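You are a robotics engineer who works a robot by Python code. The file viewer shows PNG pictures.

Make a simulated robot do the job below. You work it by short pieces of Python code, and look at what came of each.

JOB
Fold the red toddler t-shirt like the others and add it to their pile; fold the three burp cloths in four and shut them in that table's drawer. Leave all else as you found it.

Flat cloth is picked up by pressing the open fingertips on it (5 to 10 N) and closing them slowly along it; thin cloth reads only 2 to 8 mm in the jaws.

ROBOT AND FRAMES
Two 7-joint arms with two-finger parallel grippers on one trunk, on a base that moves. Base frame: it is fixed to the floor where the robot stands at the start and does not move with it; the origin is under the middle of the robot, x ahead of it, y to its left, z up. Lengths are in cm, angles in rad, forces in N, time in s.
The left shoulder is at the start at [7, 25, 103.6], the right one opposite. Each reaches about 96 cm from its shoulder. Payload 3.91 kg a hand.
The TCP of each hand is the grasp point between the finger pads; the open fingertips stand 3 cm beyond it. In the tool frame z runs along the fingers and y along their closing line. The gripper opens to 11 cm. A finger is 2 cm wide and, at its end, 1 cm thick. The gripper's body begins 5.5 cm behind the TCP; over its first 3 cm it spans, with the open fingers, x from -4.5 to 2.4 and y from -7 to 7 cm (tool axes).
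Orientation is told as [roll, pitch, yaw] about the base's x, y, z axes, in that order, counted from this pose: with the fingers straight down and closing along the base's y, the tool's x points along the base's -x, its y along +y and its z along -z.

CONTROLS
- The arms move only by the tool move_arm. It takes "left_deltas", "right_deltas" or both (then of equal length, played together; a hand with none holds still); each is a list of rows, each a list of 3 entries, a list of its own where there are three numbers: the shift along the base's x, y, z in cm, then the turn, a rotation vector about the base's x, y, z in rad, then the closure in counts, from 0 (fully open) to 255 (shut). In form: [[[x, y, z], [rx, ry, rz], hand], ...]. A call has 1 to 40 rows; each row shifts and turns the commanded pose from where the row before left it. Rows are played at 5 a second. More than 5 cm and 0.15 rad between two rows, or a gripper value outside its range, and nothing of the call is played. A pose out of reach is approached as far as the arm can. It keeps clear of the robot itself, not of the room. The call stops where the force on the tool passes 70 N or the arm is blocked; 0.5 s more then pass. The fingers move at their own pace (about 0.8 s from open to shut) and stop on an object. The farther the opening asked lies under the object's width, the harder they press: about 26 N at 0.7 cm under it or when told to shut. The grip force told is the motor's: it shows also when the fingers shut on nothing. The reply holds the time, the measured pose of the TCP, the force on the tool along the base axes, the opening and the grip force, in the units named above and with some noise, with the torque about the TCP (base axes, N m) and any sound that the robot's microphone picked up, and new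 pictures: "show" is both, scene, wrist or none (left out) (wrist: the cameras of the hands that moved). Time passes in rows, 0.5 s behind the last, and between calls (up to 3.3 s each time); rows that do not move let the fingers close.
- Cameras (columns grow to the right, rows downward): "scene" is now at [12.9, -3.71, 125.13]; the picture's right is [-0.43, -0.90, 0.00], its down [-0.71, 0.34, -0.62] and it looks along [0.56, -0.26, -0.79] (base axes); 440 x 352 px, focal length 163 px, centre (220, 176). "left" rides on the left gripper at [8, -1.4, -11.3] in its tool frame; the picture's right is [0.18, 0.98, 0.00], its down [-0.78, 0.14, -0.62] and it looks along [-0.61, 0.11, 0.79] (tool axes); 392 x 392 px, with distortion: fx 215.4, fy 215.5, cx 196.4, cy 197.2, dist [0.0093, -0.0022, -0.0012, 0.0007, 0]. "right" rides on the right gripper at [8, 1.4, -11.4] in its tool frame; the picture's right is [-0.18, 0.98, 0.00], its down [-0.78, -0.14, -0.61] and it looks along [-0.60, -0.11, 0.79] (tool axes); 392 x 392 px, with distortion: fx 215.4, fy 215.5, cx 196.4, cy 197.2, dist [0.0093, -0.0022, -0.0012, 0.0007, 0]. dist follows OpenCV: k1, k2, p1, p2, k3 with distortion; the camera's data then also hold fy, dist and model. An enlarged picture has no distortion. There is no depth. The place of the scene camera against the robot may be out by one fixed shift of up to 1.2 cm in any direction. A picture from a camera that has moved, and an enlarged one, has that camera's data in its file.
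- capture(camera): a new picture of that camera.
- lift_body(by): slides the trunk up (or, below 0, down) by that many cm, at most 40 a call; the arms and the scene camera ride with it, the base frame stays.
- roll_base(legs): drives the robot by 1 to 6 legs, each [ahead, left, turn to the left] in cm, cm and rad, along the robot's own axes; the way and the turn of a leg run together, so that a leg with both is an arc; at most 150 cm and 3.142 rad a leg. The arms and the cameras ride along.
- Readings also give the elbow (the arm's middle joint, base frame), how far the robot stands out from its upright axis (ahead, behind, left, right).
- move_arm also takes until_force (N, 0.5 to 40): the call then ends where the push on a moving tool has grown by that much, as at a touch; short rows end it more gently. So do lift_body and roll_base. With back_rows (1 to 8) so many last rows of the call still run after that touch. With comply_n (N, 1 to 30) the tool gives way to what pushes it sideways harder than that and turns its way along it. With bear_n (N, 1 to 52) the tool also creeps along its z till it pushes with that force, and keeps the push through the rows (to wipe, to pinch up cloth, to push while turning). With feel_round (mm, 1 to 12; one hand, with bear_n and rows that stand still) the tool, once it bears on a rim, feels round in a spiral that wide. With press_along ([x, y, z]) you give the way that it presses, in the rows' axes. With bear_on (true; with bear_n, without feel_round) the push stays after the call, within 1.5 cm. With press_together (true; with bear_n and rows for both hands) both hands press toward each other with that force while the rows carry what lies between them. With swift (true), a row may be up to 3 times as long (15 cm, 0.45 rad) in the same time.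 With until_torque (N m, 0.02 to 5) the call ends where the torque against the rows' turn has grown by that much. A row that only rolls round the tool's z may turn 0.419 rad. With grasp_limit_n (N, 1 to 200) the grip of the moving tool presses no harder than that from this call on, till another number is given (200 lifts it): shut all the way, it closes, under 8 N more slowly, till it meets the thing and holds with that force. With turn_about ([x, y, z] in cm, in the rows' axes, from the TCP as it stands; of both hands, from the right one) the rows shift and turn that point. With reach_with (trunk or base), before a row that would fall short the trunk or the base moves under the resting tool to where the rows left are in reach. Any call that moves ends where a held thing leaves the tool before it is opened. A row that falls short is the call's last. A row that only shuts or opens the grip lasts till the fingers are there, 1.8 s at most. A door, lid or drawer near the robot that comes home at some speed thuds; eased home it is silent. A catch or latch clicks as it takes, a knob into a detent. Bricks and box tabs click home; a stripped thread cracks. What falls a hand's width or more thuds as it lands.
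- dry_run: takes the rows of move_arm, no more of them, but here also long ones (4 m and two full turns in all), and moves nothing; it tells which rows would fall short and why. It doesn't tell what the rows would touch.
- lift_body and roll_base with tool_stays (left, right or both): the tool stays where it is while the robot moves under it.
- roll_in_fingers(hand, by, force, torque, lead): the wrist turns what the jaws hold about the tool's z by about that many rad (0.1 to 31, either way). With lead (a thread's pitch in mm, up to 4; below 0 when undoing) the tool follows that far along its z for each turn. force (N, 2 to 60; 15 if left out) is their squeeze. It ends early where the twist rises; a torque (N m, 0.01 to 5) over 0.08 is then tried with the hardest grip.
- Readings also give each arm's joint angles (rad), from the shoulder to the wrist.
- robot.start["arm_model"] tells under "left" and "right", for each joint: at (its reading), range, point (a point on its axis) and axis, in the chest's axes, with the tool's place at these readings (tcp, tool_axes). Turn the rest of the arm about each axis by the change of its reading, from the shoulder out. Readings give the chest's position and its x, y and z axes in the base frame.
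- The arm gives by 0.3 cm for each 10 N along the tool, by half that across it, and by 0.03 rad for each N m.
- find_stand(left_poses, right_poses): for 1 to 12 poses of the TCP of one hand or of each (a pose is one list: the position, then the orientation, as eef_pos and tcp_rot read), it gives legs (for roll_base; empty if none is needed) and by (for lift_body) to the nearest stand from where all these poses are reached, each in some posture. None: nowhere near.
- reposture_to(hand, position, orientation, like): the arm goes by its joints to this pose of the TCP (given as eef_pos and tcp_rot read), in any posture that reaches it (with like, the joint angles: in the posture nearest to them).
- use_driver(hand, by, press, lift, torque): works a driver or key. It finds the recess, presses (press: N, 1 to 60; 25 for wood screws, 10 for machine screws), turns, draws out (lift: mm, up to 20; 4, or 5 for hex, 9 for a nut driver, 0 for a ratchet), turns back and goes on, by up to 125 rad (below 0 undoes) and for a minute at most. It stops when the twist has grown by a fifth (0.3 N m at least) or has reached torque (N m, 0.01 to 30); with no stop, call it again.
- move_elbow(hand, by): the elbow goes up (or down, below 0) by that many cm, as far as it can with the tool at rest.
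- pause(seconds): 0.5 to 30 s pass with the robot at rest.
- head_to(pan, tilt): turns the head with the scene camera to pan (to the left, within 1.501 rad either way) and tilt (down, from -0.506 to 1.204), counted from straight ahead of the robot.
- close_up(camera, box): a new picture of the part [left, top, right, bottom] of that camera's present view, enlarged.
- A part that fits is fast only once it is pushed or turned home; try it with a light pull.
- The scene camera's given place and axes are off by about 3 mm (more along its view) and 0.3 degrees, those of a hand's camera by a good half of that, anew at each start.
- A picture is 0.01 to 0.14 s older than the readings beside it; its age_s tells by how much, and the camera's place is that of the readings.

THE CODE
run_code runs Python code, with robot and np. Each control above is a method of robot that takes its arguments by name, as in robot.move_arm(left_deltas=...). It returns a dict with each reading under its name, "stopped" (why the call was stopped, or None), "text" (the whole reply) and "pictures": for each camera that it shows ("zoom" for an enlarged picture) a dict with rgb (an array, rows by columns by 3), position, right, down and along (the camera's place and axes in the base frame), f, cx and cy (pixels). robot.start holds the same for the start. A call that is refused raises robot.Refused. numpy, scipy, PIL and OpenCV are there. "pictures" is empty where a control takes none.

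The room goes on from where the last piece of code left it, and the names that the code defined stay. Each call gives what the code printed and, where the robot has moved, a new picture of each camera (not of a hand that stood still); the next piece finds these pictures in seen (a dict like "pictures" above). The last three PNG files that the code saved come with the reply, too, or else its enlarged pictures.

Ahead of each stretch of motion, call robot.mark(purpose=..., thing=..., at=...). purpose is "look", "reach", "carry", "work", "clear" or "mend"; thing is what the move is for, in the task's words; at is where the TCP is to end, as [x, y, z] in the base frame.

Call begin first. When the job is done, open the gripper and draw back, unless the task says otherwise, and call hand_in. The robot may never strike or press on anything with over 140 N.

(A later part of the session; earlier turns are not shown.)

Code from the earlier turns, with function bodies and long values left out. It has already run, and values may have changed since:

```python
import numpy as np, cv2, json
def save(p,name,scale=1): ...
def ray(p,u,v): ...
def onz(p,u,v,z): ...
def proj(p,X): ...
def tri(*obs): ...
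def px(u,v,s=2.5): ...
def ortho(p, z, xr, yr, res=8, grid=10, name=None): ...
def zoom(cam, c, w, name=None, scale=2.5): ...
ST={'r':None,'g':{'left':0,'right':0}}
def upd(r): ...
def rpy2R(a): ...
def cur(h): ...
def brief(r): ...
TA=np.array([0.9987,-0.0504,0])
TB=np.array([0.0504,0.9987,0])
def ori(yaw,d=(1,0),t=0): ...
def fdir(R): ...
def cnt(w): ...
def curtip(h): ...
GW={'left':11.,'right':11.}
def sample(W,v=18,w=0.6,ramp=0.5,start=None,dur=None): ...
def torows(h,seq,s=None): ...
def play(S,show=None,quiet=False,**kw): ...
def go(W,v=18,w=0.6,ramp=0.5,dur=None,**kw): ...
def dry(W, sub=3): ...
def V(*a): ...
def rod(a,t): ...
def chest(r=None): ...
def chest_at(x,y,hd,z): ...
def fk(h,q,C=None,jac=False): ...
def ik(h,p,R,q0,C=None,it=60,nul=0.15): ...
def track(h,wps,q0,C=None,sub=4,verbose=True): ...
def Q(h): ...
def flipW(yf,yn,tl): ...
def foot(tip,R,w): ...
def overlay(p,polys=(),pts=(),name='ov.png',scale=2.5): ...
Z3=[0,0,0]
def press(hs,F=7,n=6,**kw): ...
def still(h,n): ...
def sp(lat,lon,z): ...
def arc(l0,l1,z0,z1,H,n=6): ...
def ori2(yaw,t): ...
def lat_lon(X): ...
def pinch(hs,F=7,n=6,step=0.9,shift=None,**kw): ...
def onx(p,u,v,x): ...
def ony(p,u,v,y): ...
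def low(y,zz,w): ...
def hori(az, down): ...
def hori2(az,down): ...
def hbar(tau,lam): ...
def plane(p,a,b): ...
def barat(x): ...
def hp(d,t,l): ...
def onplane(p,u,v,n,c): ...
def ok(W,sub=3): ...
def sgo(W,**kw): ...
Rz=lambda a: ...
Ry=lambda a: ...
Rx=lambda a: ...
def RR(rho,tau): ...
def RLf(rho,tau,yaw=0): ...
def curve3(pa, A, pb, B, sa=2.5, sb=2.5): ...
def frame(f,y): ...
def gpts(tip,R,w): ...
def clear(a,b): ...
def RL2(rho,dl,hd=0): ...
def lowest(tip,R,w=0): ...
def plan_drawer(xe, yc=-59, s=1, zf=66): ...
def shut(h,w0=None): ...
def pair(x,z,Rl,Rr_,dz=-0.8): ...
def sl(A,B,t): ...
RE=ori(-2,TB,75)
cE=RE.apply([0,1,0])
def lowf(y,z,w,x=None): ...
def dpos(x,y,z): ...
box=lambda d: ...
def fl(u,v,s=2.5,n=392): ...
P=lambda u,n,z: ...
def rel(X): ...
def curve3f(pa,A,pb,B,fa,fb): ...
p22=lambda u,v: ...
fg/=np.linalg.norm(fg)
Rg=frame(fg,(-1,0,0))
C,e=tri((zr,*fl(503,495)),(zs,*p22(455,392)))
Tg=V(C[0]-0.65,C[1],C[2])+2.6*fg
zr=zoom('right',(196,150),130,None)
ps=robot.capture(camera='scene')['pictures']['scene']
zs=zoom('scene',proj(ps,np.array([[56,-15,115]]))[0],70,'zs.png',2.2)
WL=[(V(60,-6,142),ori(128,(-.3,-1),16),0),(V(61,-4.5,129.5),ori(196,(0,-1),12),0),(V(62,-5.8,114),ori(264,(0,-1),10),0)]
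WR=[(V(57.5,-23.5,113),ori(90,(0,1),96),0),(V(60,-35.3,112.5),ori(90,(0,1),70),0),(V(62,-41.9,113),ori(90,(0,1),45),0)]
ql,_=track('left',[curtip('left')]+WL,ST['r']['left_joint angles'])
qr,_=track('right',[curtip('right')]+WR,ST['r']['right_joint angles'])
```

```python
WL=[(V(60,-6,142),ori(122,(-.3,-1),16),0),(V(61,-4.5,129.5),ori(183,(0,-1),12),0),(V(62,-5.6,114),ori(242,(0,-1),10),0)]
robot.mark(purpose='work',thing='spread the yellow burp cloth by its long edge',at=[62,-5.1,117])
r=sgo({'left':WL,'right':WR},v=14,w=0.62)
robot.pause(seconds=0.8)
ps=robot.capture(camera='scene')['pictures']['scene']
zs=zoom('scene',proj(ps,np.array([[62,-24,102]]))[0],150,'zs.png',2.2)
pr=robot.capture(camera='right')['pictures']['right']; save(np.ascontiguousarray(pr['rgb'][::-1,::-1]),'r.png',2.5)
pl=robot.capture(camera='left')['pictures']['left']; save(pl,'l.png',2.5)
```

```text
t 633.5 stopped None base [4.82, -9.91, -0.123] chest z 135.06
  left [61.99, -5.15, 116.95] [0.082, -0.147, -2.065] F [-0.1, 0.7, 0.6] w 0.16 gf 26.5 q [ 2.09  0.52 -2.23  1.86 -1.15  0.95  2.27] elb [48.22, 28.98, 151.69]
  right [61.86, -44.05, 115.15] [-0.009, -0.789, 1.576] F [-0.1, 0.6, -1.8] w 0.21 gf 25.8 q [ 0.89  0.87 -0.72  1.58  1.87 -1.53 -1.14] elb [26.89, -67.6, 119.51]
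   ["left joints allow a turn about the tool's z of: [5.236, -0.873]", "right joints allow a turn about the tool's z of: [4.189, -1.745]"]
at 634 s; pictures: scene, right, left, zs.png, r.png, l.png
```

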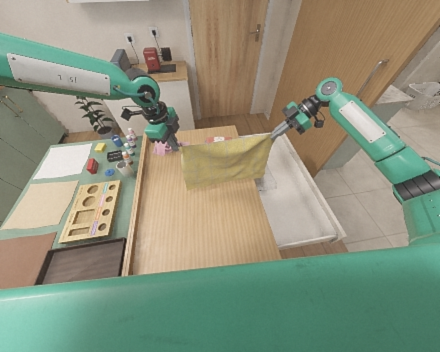

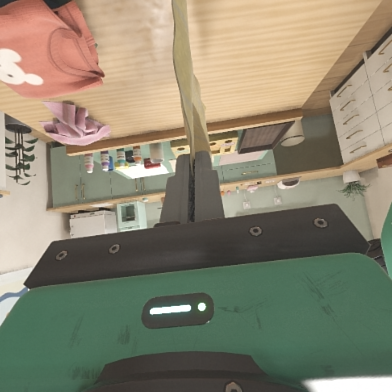

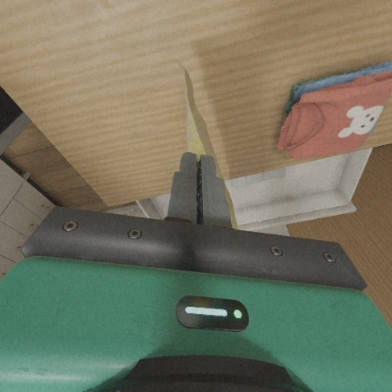

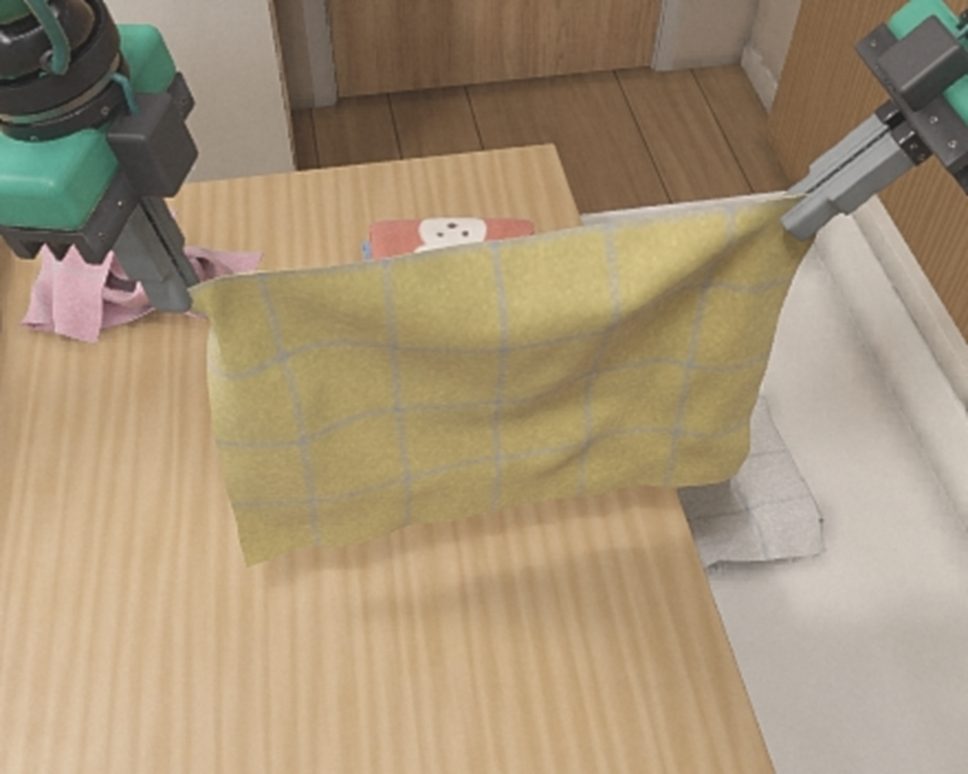

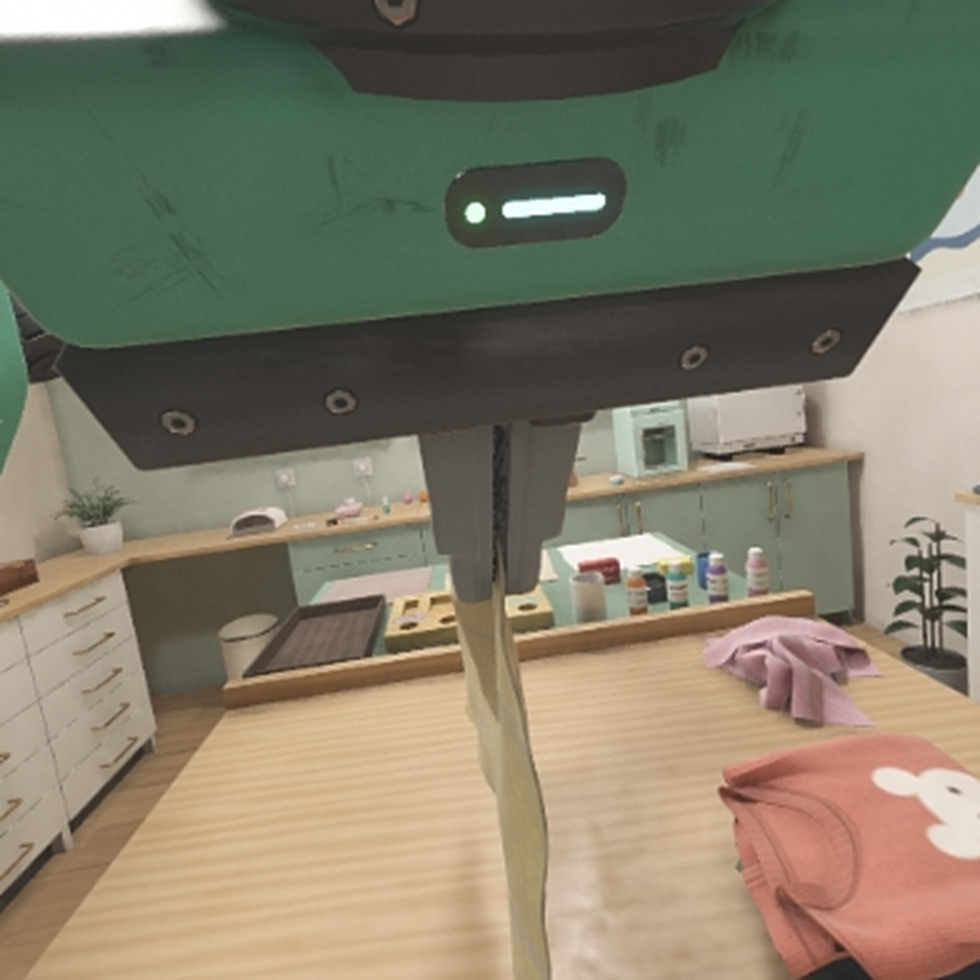

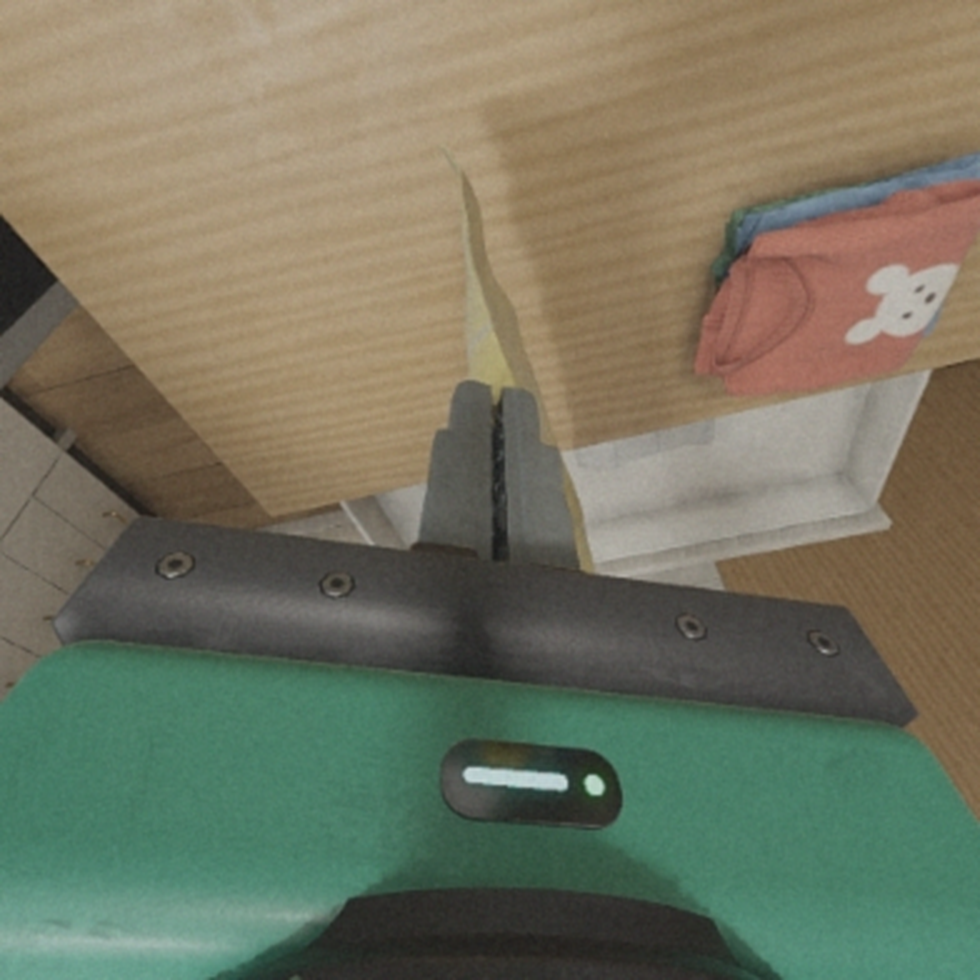

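```python
for n,(u,v) in dict(TL=(192,290),TM=(497,245),TR=(808,195),BL=(248,567),BM=(497,509),BR=(730,482),SR=(750,440)).items(): print(n,onx(zs,*p22(u,v),62).round(1))
print('BL',tri((zs,*p22(248,567)),(pl,*px(441,147))))
z1=zoom('scene',proj(ps,np.array([[62,-42,89]]))[0],36,'z1.png',2.2)
z2=zoom('left',px(465,200),80,'z2.png',2.5)
uv=proj(pr,np.array([[62,-43,87]]));print(uv)
z3=zoom('right',(185,40),80,'z3.png',2.5)
```

```text
TL [ 62.   -6.9 114.9]
TM [ 62.  -24.2 114.7]
TR [ 62.  -43.2 114.9]
BL [62.  -5.2 85.4]
BM [ 62. -25.  87.]
BR [ 62.  -45.   84.5]
SR [ 62.  -45.4  90.1]
BL (array([60.41, -5.14, 87.71]), [0.28, 0.28])
[[ 157.16 -137.28]]
at 634 s; pictures: z1.png, z2.png, z3.png
```

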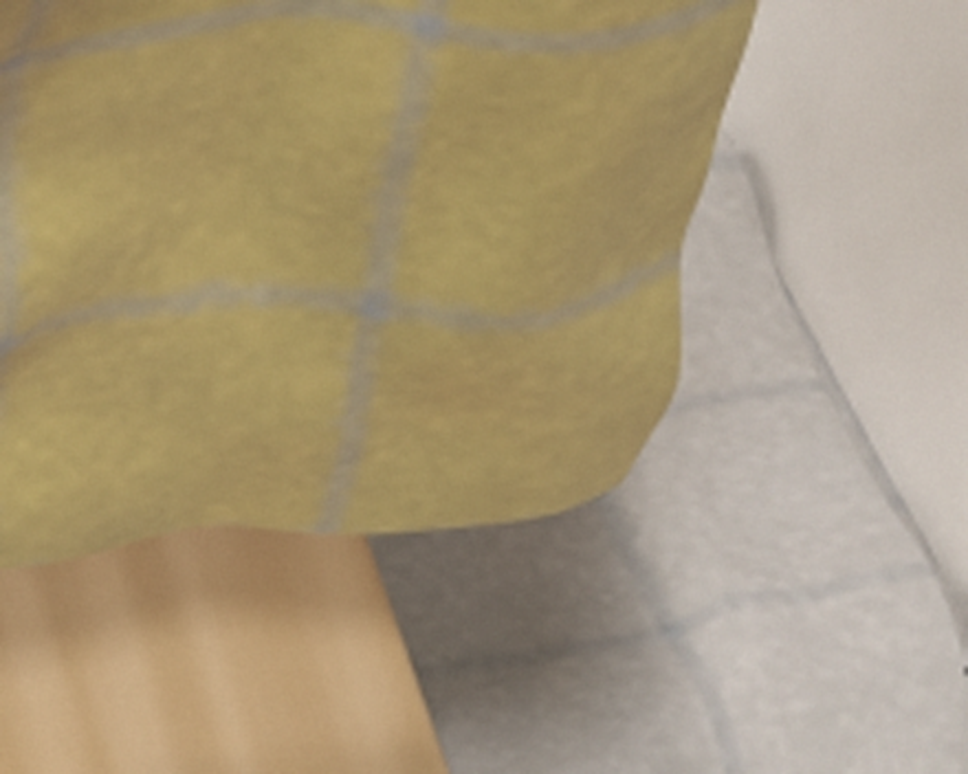

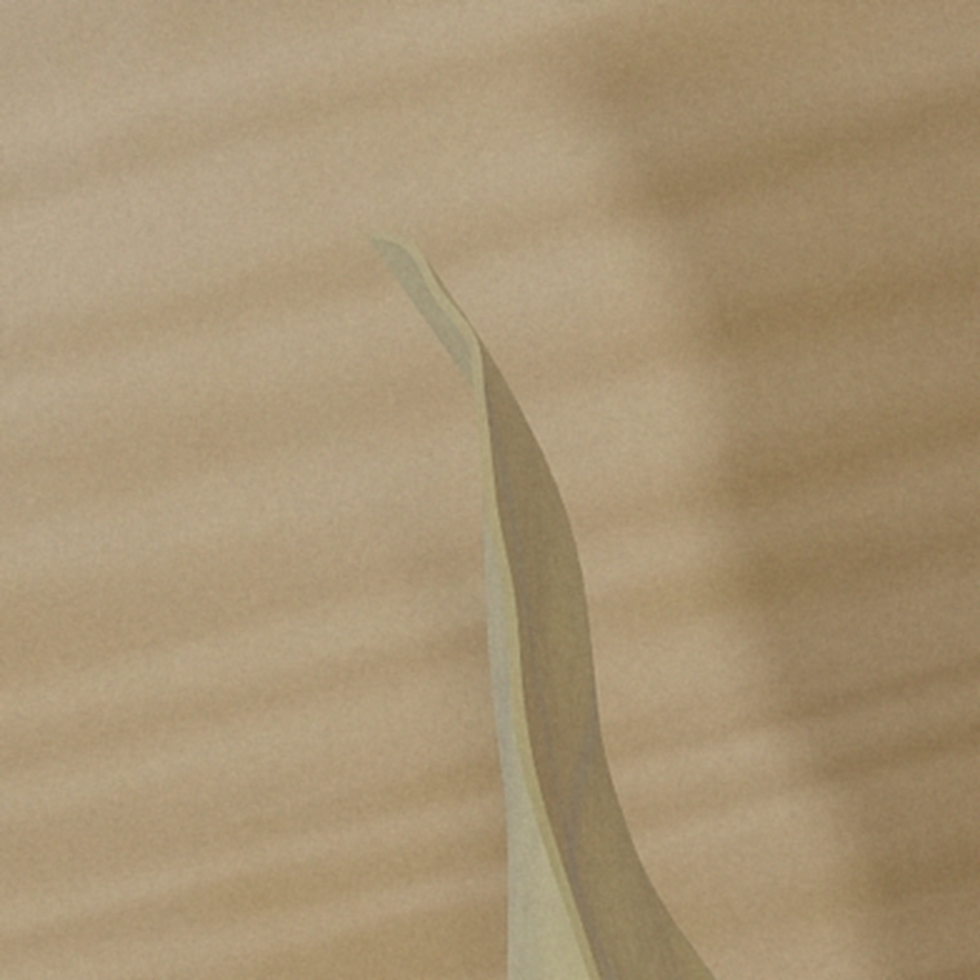

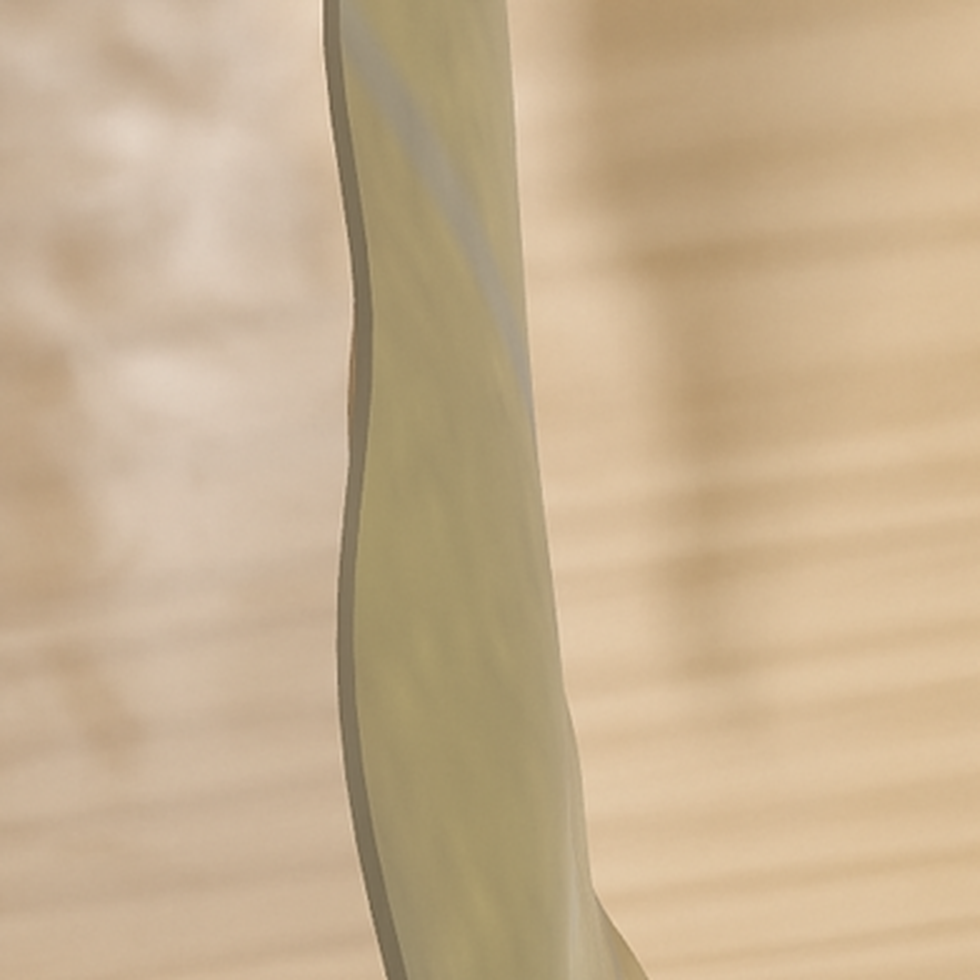

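```python
def tb(xa,yb,z): 
    p=V(53,-41.7,0)+TA*(xa-53)+TB*yb; p[2]=z; return p
YR,YL=-0.9,36.0
RLc=ori(242,(0,-1),10); RRc=ori(87,TB,45)
path=[(68,109),(62,105.6),(57,102.6),(51.5,99),(45.5,95)]
WL=[(tb(x,YL,z),ori(242,(-.2,-1),10),0) for x,z in path]; WR=[(tb(x,YR,z-1.0),RRc,0) for x,z in path]
robot.mark(purpose='work',thing='lay the yellow burp cloth down and fold it in half',at=(WR[-1][0]-3*fdir(RRc)).round(1).tolist())
r=sgo({'left':WL[:1],'right':WR[:1]},v=9,ramp=0.6,quiet=True)
r=sgo({'left':WL[1:],'right':WR[1:]},v=10,ramp=0.6)
ps=robot.capture(camera='scene')['pictures']['scene']
zs=zoom('scene',proj(ps,np.array([[54,-24,84]]))[0],150,'zs.png',2.2)
pr=robot.capture(camera='right')['pictures']['right']; save(np.ascontiguousarray(pr['rgb'][::-1,::-1]),'r.png',2.5)
pl=robot.capture(camera='left')['pictures']['left']; save(pl,'l.png',2.5)
```

```text
t 640.7 stopped None base [4.82, -9.91, -0.123] chest z 134.9
  left [47.41, -4.85, 98.0] [0.044, -0.17, -2.057] F [-0.1, 0.7, 0.7] w 0.16 gf 25.4 q [ 1.55  0.61 -2.1   2.13 -1.88  0.96  2.8 ] elb [50.9, 31.59, 133.31]
  right [45.39, -44.33, 96.12] [0.0, -0.782, 1.518] F [0.0, 0.4, -1.8] w 0.21 gf 26.2 q [ 0.31  1.15 -0.72  1.88  1.84 -1.06 -1.35] elb [11.29, -71.9, 118.7]
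   ["left joints allow a turn about the tool's z of: [5.934, -0.175]", "right joints allow a turn about the tool's z of: [4.363, -1.571]"]
at 641 s; pictures: scene, right, left, zs.png, r.png, l.png
```

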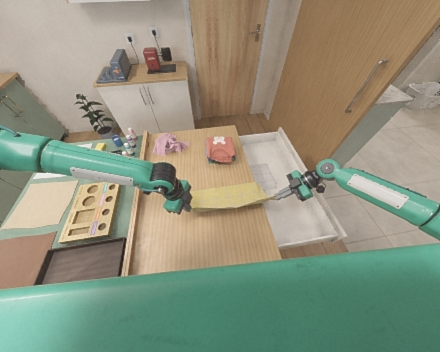

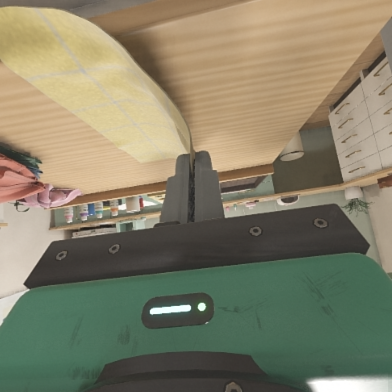

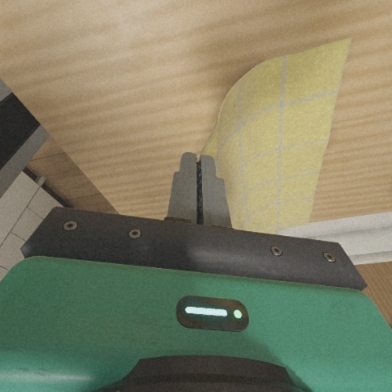

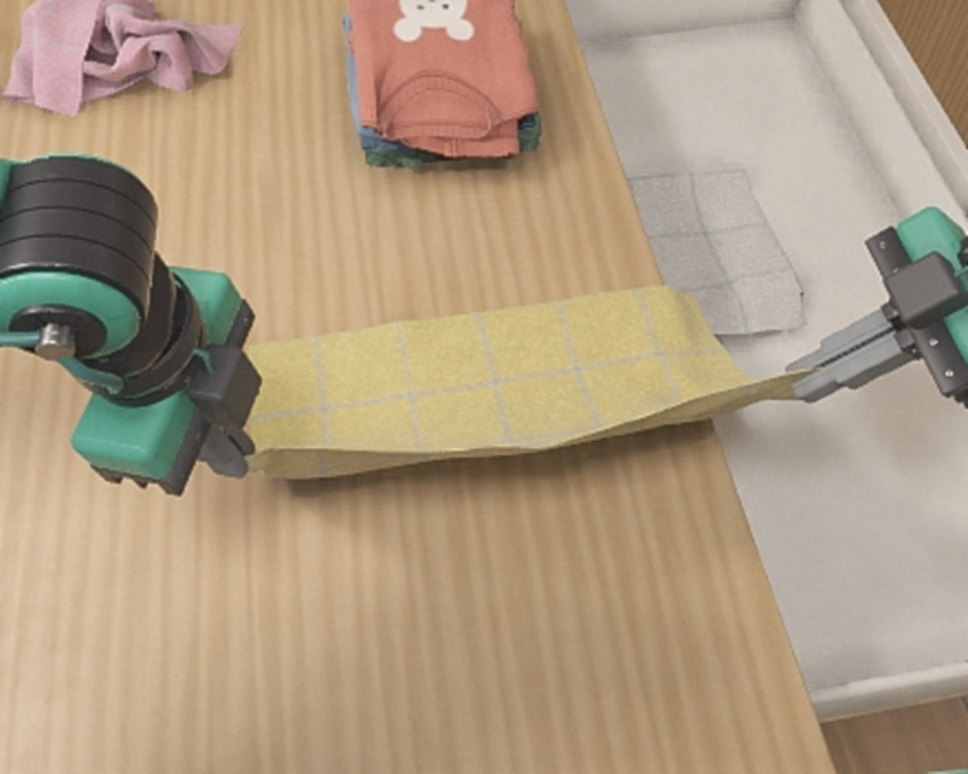

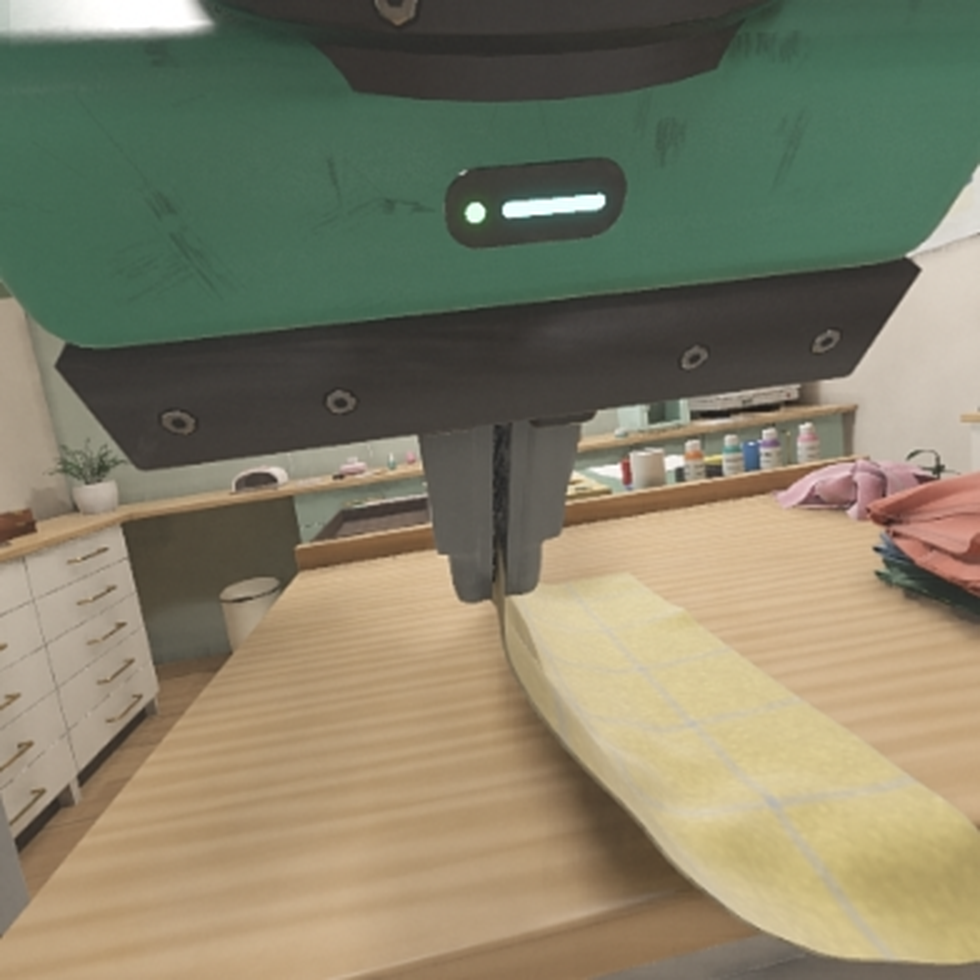

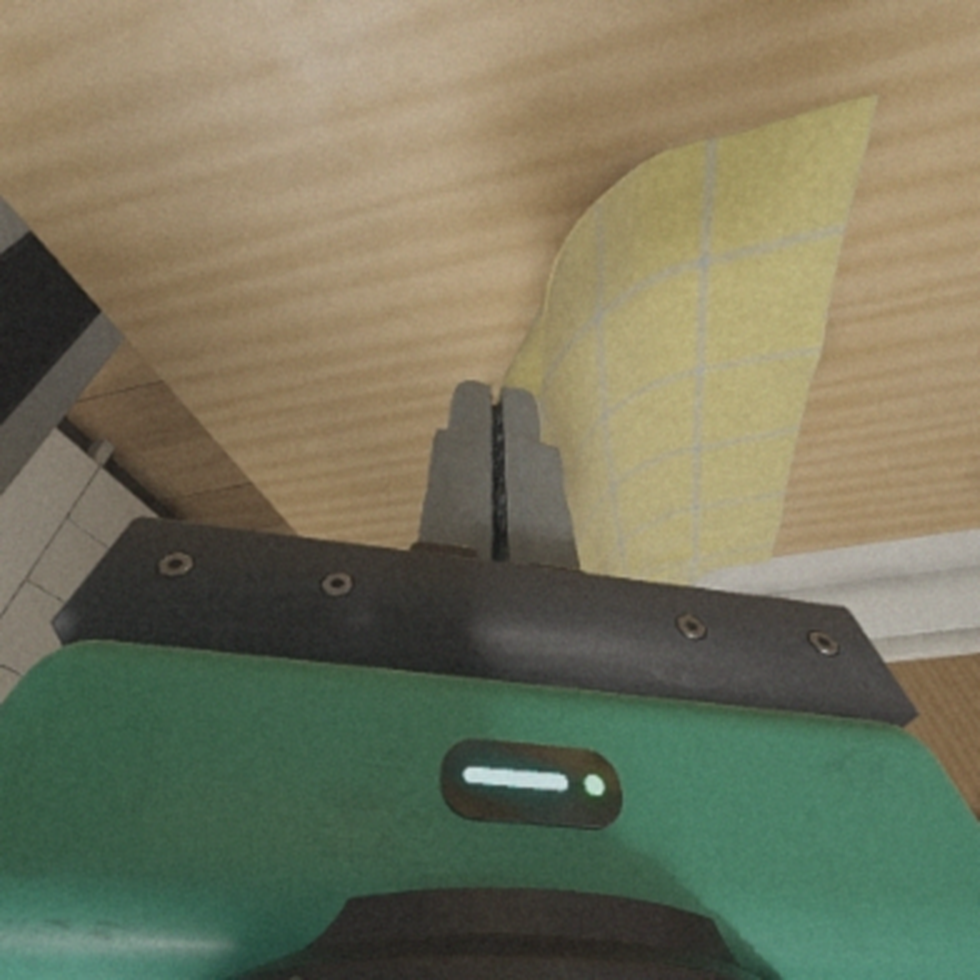

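```python
def tco(p): d=np.array(p)-V(53,-41.7,0); return np.array([53+d@TA,d@TB,p[2]]).round(1)
print('BL',tco(onz(pl,*px(878,96),80.2)), tco(onz(pr,*fl(630,573),80.2)))
print('hem mid (l)',tco(onz(pl,*px(795,432),80.2)),tco(onz(pl,*px(778,545),80.2)))
print('hem (r)',tco(onz(pr,*fl(905,775),80.2)),tco(onz(pr,*fl(975,825),80.2)))
print('hem (s)',[tco(onz(zs,*p22(u,v),80.2)) for u,v in((318,337),(480,312),(640,288),(665,285))])
print('right end',[tco(onz(zs,*p22(695,298),zz)) for zz in(78,79,80)], tco(tri((zs,*p22(725,352)),(pr,*fl(887,958)))[0]))
print('table edge',tco(onz(pr,*fl(700,890),80)),tco(onz(zs,*p22(712,420),80)))
print(tco(curtip('left')[0]),tco(curtip('right')[0]))
RLe2=ori(250,(-1,-.25),42)
WL=[(tb(49,YL,92),ori(243,(-.5,-1),14),0),(tb(55,YL,88),ori(247,(-1,-.5),28),0),(tb(61.5,YL,82),RLe2,0)]
WR=[(tb(49,YR,91.2),ori(80,(-.2,1),44),0),(tb(54.5,YR,87.4),ori(65,(-.55,.85),43),0),(tb(60.3,YR,82),ori(48,(-.75,.66),42),0)]
print(ok({'left':WL,'right':WR}),lowest(*WL[-1]),lowest(*WR[-1]))
```

```text
BL [62.5 36.5 80.2] [63.7 35.8 80.2]
hem mid (l) [62.2 17.2 80.2] [62.8  3.7 80.2]
hem (r) [63.4  3.4 80.2] [63.4  0.4 80.2]
hem (s) [array([62.3, 30.2, 80.2]), array([62.5, 16.4, 80.2]), array([62.5,  2.4, 80.2]), array([62.5,  0.2, 80.2])]
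right end [array([62. , -2.8, 78. ]), array([61.4, -2.4, 79. ]), array([60.9, -2. , 80. ])] [55.9 -3.  79.9]
table edge [52.   0.6 80. ] [49.6  0.2 80. ]
[45.5 36.  95. ] [45.5 -0.9 94. ]
True 81.0709784683761 81.3232959067704
at 641 s; pictures: scene
```

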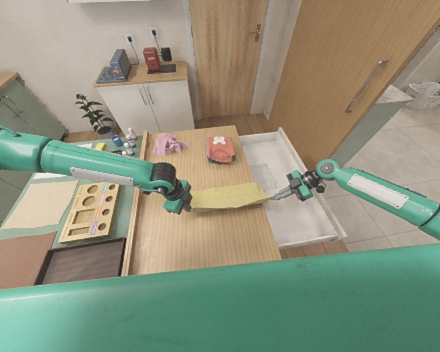

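```python
r=sgo({'left':WL,'right':WR},v=10,w=0.5)
ps=robot.capture(camera='scene')['pictures']['scene']
zs=zoom('scene',proj(ps,np.array([[56,-24,82]]))[0],140,'zs.png',2.2)
pr=robot.capture(camera='right')['pictures']['right']; save(np.ascontiguousarray(pr['rgb'][::-1,::-1]),'r.png',2.5)
pl=robot.capture(camera='left')['pictures']['left']; save(pl,'l.png',2.5)
```

```text
t 643.8 stopped None base [4.82, -9.91, -0.123] chest z 135.18
  left [65.22, -5.66, 84.17] [-0.635, -0.386, -1.796] F [-0.9, 0.0, 0.5] w 0.16 gf 25.4 q [ 1.16  0.18 -1.9   0.67 -0.97  1.51  1.7 ] elb [51.29, 15.3, 118.62]
  right [61.82, -44.25, 84.25] [0.736, 0.003, 0.84] F [-1.4, 1.1, -1.3] w 0.18 gf 26.1 q [ 0.9   0.42 -1.09  0.67  1.57 -1.74 -0.81] elb [36.61, -53.6, 112.91]
   ["left joints allow a turn about the tool's z of: [4.712, -1.396]", "right joints allow a turn about the tool's z of: [3.84, -2.094]"]
at 644 s; pictures: scene, right, left, zs.png, r.png, l.png
```

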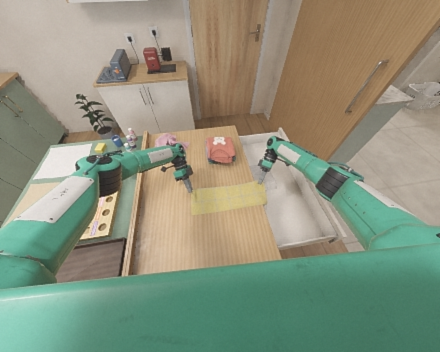

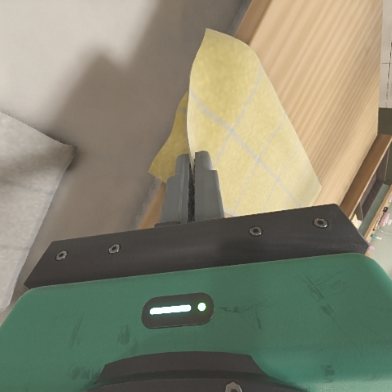

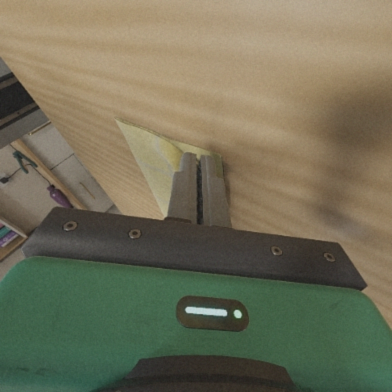

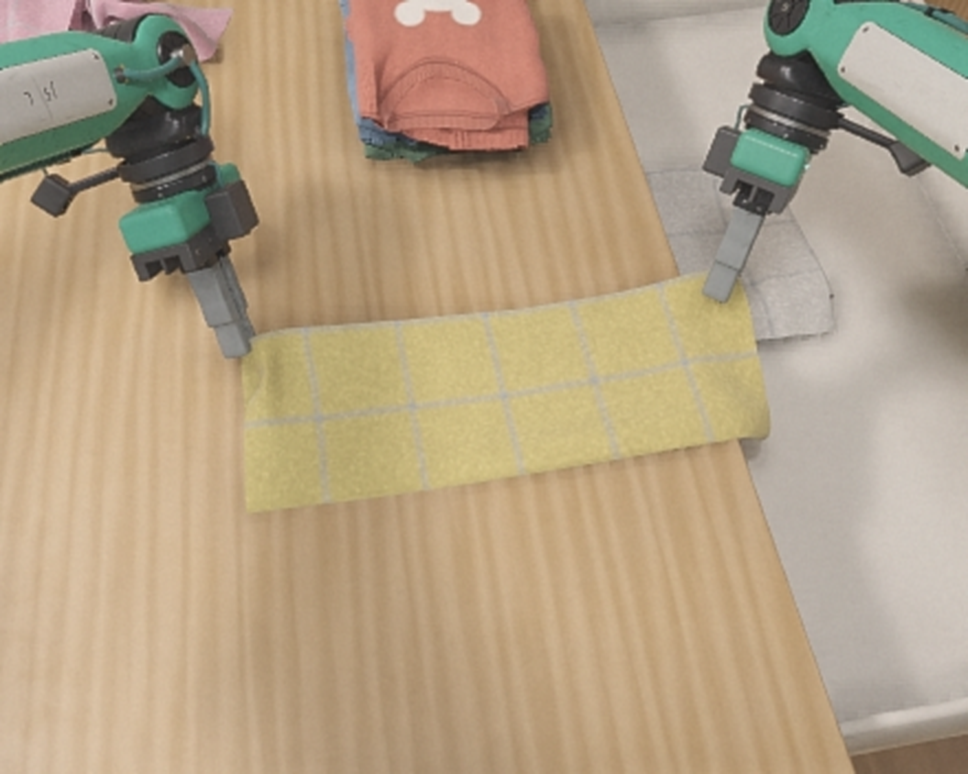

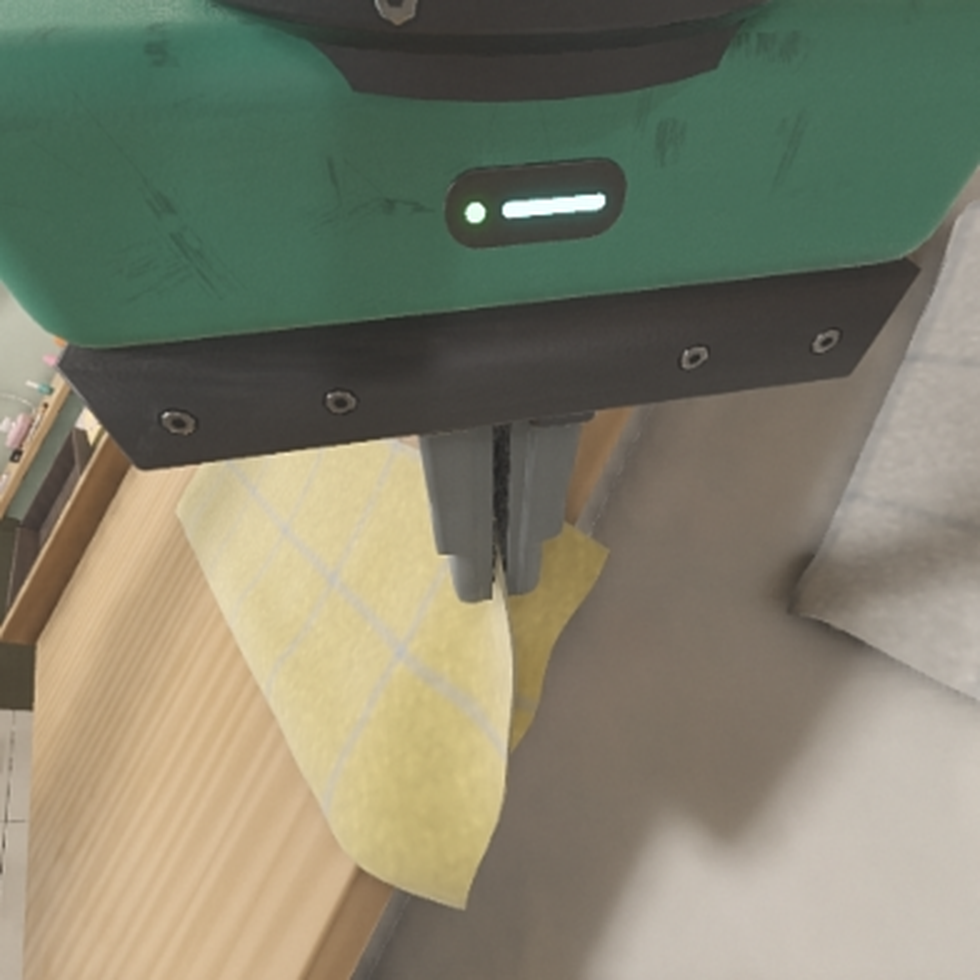

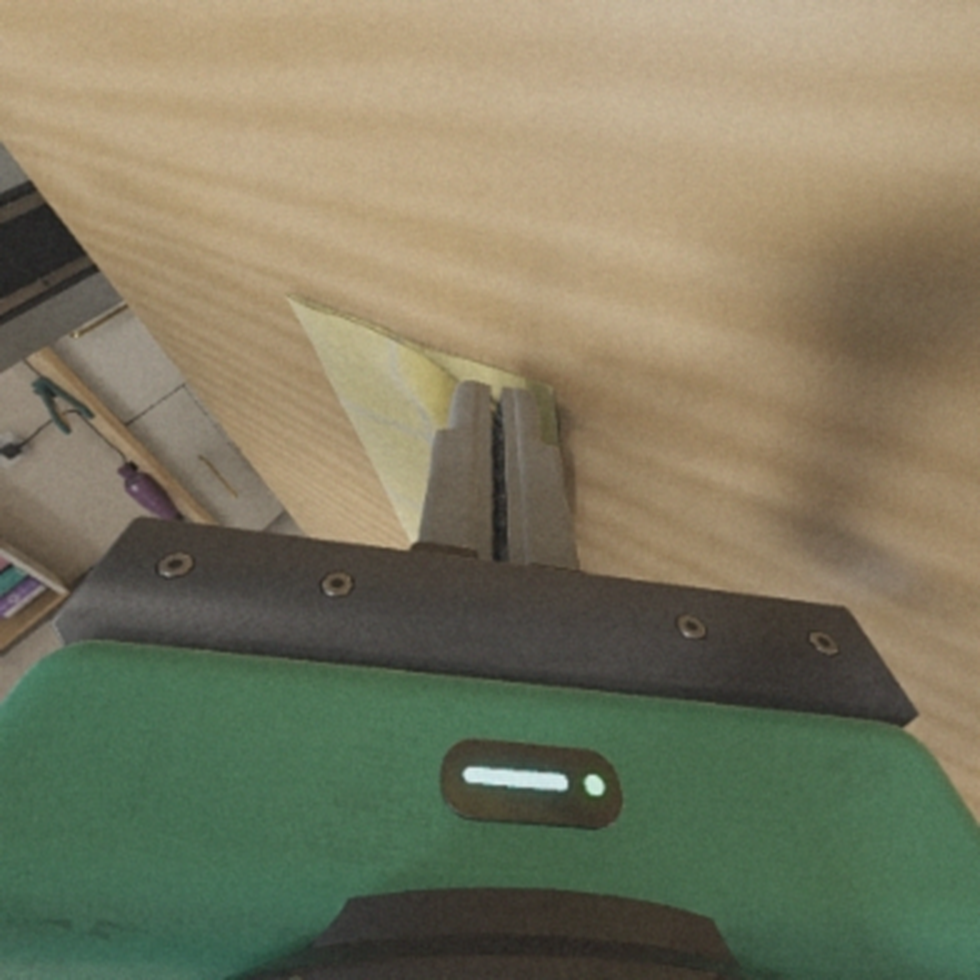

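```python
tl,Rl_=curtip('left'); tr,Rr_=curtip('right')
xg=55.6
print(cE,RE.as_rotvec())
pre=lowf(-48.0,76.0,6.2)
WL=[(tl-3.0*fdir(Rl_)+V(0,0.8,0),Rl_,1.8),(V(67,-3,91),ori(225,(-1,-.25),25),3),(V(70,0,101),ori(180,(1,0),5),4)]
WR=[(tr-4.2*fdir(Rr_)+V(0,0,-0.6),Rr_,1.8),(V(61.5,-49.5,84),sl(Rr_,RE,0.5),4),pre]
print([round(lowest(*w),1) for w in WR])
assert ok({'left':WL,'right':WR})
robot.mark(purpose='clear',thing='yellow burp cloth',at=(WR[0][0]-3*fdir(Rr_)).round(1).tolist())
r=go({'left':[(tl+V(0,0,.4),Rl_,1.8)],'right':[(tr+V(0,0,.3),Rr_,1.8)]},dur=0.6,quiet=True)
r=go({'left':WL[:1],'right':WR[:1]},v=8,quiet=True)
robot.mark(purpose='reach',thing='overhanging end of the yellow burp cloth',at=(pre[0]-3*fdir(RE)).round(1).tolist())
r=sgo({'left':WL[1:],'right':WR[1:]},v=14,w=0.6)
ps=robot.capture(camera='scene')['pictures']['scene']
zs=zoom('scene',proj(ps,np.array([[56,-24,82]]))[0],140,'zs.png',2.2)
pr=robot.capture(camera='right')['pictures']['right']; save(np.ascontiguousarray(np.rot90(pr['rgb'],1)),'r.png',2.5)
```

```text
[-0.    0.26  0.97] [ 1.31 -0.04 -0.03]
[np.float64(83.3), np.float64(81.4), np.float64(74.4)]
DRY: right hand would fall short: row 6, 7 (row 6: the arm is stretched; short by 1.1 cm and 0.087 rad; another posture of the arm reaches the last pose; with reach_with the robot looks for a place from which the rows are in reach)
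Traceback (most recent call last):
  File "code214", line 8, in <module>
    assert ok({'left':WL,'right':WR})
           ~~^^^^^^^^^^^^^^^^^^^^^^^^
AssertionError
at 644 s; pictures: scene
```

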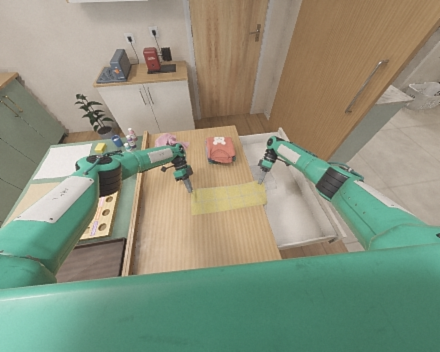

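```python
WR=[(tr-3.8*fdir(Rr_)+V(0,0,-0.4),Rr_,1.8),(V(58.5,-48.5,84.5),sl(Rr_,RE,0.45),4),pre]
assert ok({'left':WL,'right':WR})
robot.mark(purpose='clear',thing='yellow burp cloth',at=(WR[0][0]-3*fdir(Rr_)).round(1).tolist())
r=go({'left':[(tl+V(0,0,.4),Rl_,1.8)],'right':[(tr+V(0,0,.3),Rr_,1.8)]},dur=0.6,quiet=True)
r=go({'left':WL[:1],'right':WR[:1]},v=8,quiet=True)
robot.mark(purpose='reach',thing='overhanging end of the yellow burp cloth',at=(pre[0]-3*fdir(RE)).round(1).tolist())
r=sgo({'left':WL[1:],'right':WR[1:]},v=14,w=0.6)
ps=robot.capture(camera='scene')['pictures']['scene']
zs=zoom('scene',proj(ps,np.array([[56,-24,82]]))[0],140,'zs.png',2.2)
pr=robot.capture(camera='right')['pictures']['right']; save(np.ascontiguousarray(np.rot90(pr['rgb'],1)),'r.png',2.5)
```

```text
t 650.4 stopped None base [4.82, -9.91, -0.123] chest z 135.09
  left [69.64, -0.06, 104.01] [0.0, 0.089, -3.14] F [0.1, 0.6, 0.6] w 3.84 gf 0.0 q [ 1.64  0.58 -1.99  1.63 -1.62  1.16  1.18] elb [51.41, 30.49, 136.81]
  right [55.4, -50.08, 79.75] [1.302, -0.012, -0.045] F [1.0, 0.2, -3.9] w 6.16 gf 0.0 q [ 0.55  0.55 -0.68  0.56  2.14 -1.64 -0.64] elb [25.8, -57.4, 106.31]
   ["left joints allow a turn about the tool's z of: [4.189, -1.745]", "right joints allow a turn about the tool's z of: [3.665, -2.269]"]
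at 650 s; pictures: scene, right, left, zs.png, r.png
```

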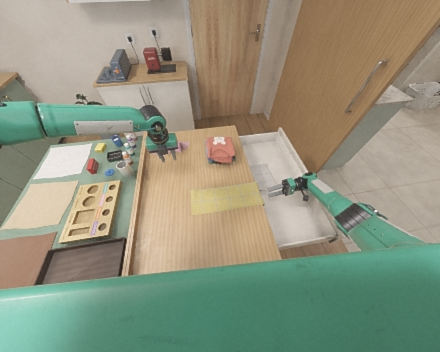

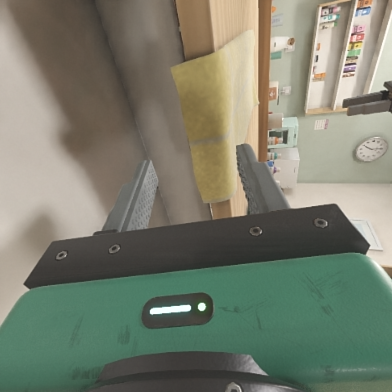

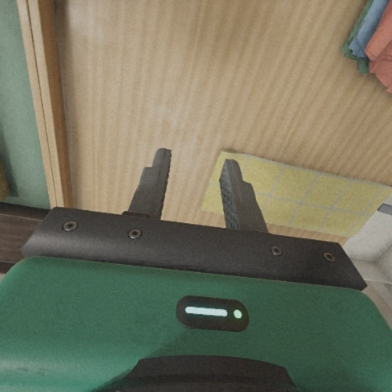

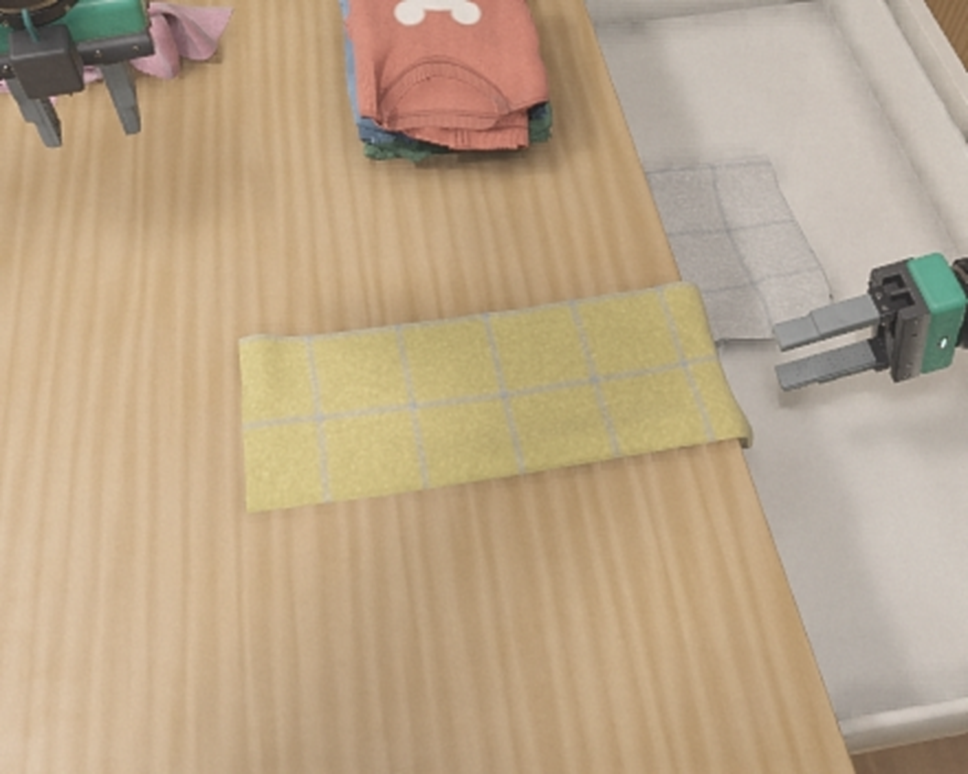

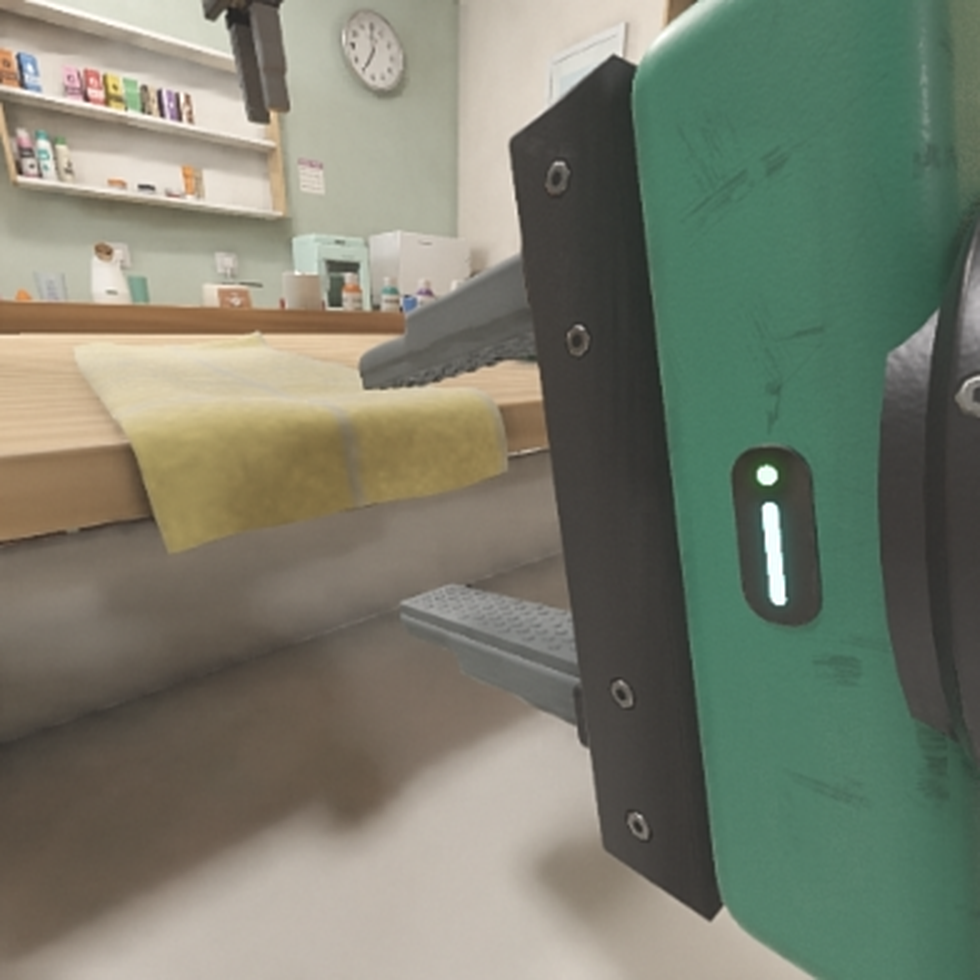

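```python
def r90(u,v,s=2.5,n=392):
    a,b=px(u,v,s); return n-1-b,a
print('mid end',tri((pr,*r90(360,503)),(zs,*p22(717,358))), [onx(pr,*r90(360,503),x).round(1) for x in (55,55.6,56.2)])
print('near corner',tri((pr,*r90(170,552)),(zs,*p22(749,448))))
print('far corner',tri((pr,*r90(506,470)),(zs,*p22(697,292))))
print('table edge top',[onz(pr,*r90(u,v),80).round(1) for u,v in((10,455),(120,445),(525,404))])
print('table edge bottom',[onz(pr,*r90(u,v),78).round(1) for u,v in((10,541),(145,519),(530,452))])
print(tco(onz(zs,*p22(420,487),80.3)),tco(onz(zs,*p22(400,325),80.3)),tco(onz(zs,*p22(705,440),80.3)),tco(onz(zs,*p22(665,288),80.3)))
```

```text
mid end (array([ 56.46, -43.06,  77.34]), [0.55, 0.55]) [array([ 55. , -44.8,  77.8]), array([ 55.6, -43.7,  77.4]), array([ 56.2, -42.5,  76.9])]
near corner (array([ 49.52, -43.12,  76.83]), [0.19, 0.19])
far corner (array([ 63.01, -43.67,  77.51]), [0.24, 0.24])
table edge top [array([ 46.7, -41.8,  80. ]), array([ 49.1, -42. ,  80. ]), array([ 64.9, -42.5,  80. ])]
table edge bottom [array([ 46.4, -42.7,  78. ]), array([ 49.2, -43. ,  78. ]), array([ 64.3, -43.6,  78. ])]
[49.  23.9 80.3] [62.6 23.4 80.3] [49.1  2.7 80.3] [62.5  1.9 80.3]
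at 650 s; pictures: none, as the robot has not moved
```

```python
xg=55.8
SC=[(-44.5,75.8,6.2),(-41.0,75.8,6.2),(-41.3,76.6,5.7),(-42.2,77.7,4.3),(-42.7,78.9,2.5),(-42.6,79.7,1),(-42.5,80.1,0)]
W=[lowf(*s) for s in SC]
robot.mark(purpose='reach',thing='overhanging end of the yellow burp cloth',at=(W[-1][0]-3*fdir(RE)).round(1).tolist())
r=sgo({'right':W[:2]},v=7,quiet=True)
r=sgo({'right':W[2:]},v=2.5,ramp=0.3,quiet=True)
r=upd(robot.move_arm(right_deltas=[[Z3,Z3,255]]*2)); GW['right']=0; brief(r)
pr=robot.capture(camera='right')['pictures']['right']
zr=zoom('right',(196,140),200); save(np.ascontiguousarray(np.rot90(zr['rgb'],1)),'r.png',2.5)
ps=robot.capture(camera='scene')['pictures']['scene']
zs=zoom('scene',proj(ps,np.array([[56,-42,80]]))[0],60,'zs.png',2.2)
```

```text
t 655.3 stopped None base [4.82, -9.9, -0.123] chest z 135.02
  left [69.63, -0.03, 103.98] [0.0, 0.089, -3.138] F [0.2, 0.8, 0.8] w 3.84 gf 0.0 q [ 1.64  0.58 -1.99  1.63 -1.62  1.16  1.18] elb [51.41, 30.49, 136.81]
  right [55.71, -45.5, 80.98] [1.313, -0.017, -0.05] F [1.0, 0.7, -1.2] w 0.3 gf 20.8 q [ 0.47  0.57 -0.66  0.79  2.16 -1.52 -0.53] elb [23.2, -57.88, 105.21]
   ["right joints allow a turn about the tool's z of: [3.665, -2.443]"]
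at 655 s; pictures: scene, right, r.png, zs.png
```

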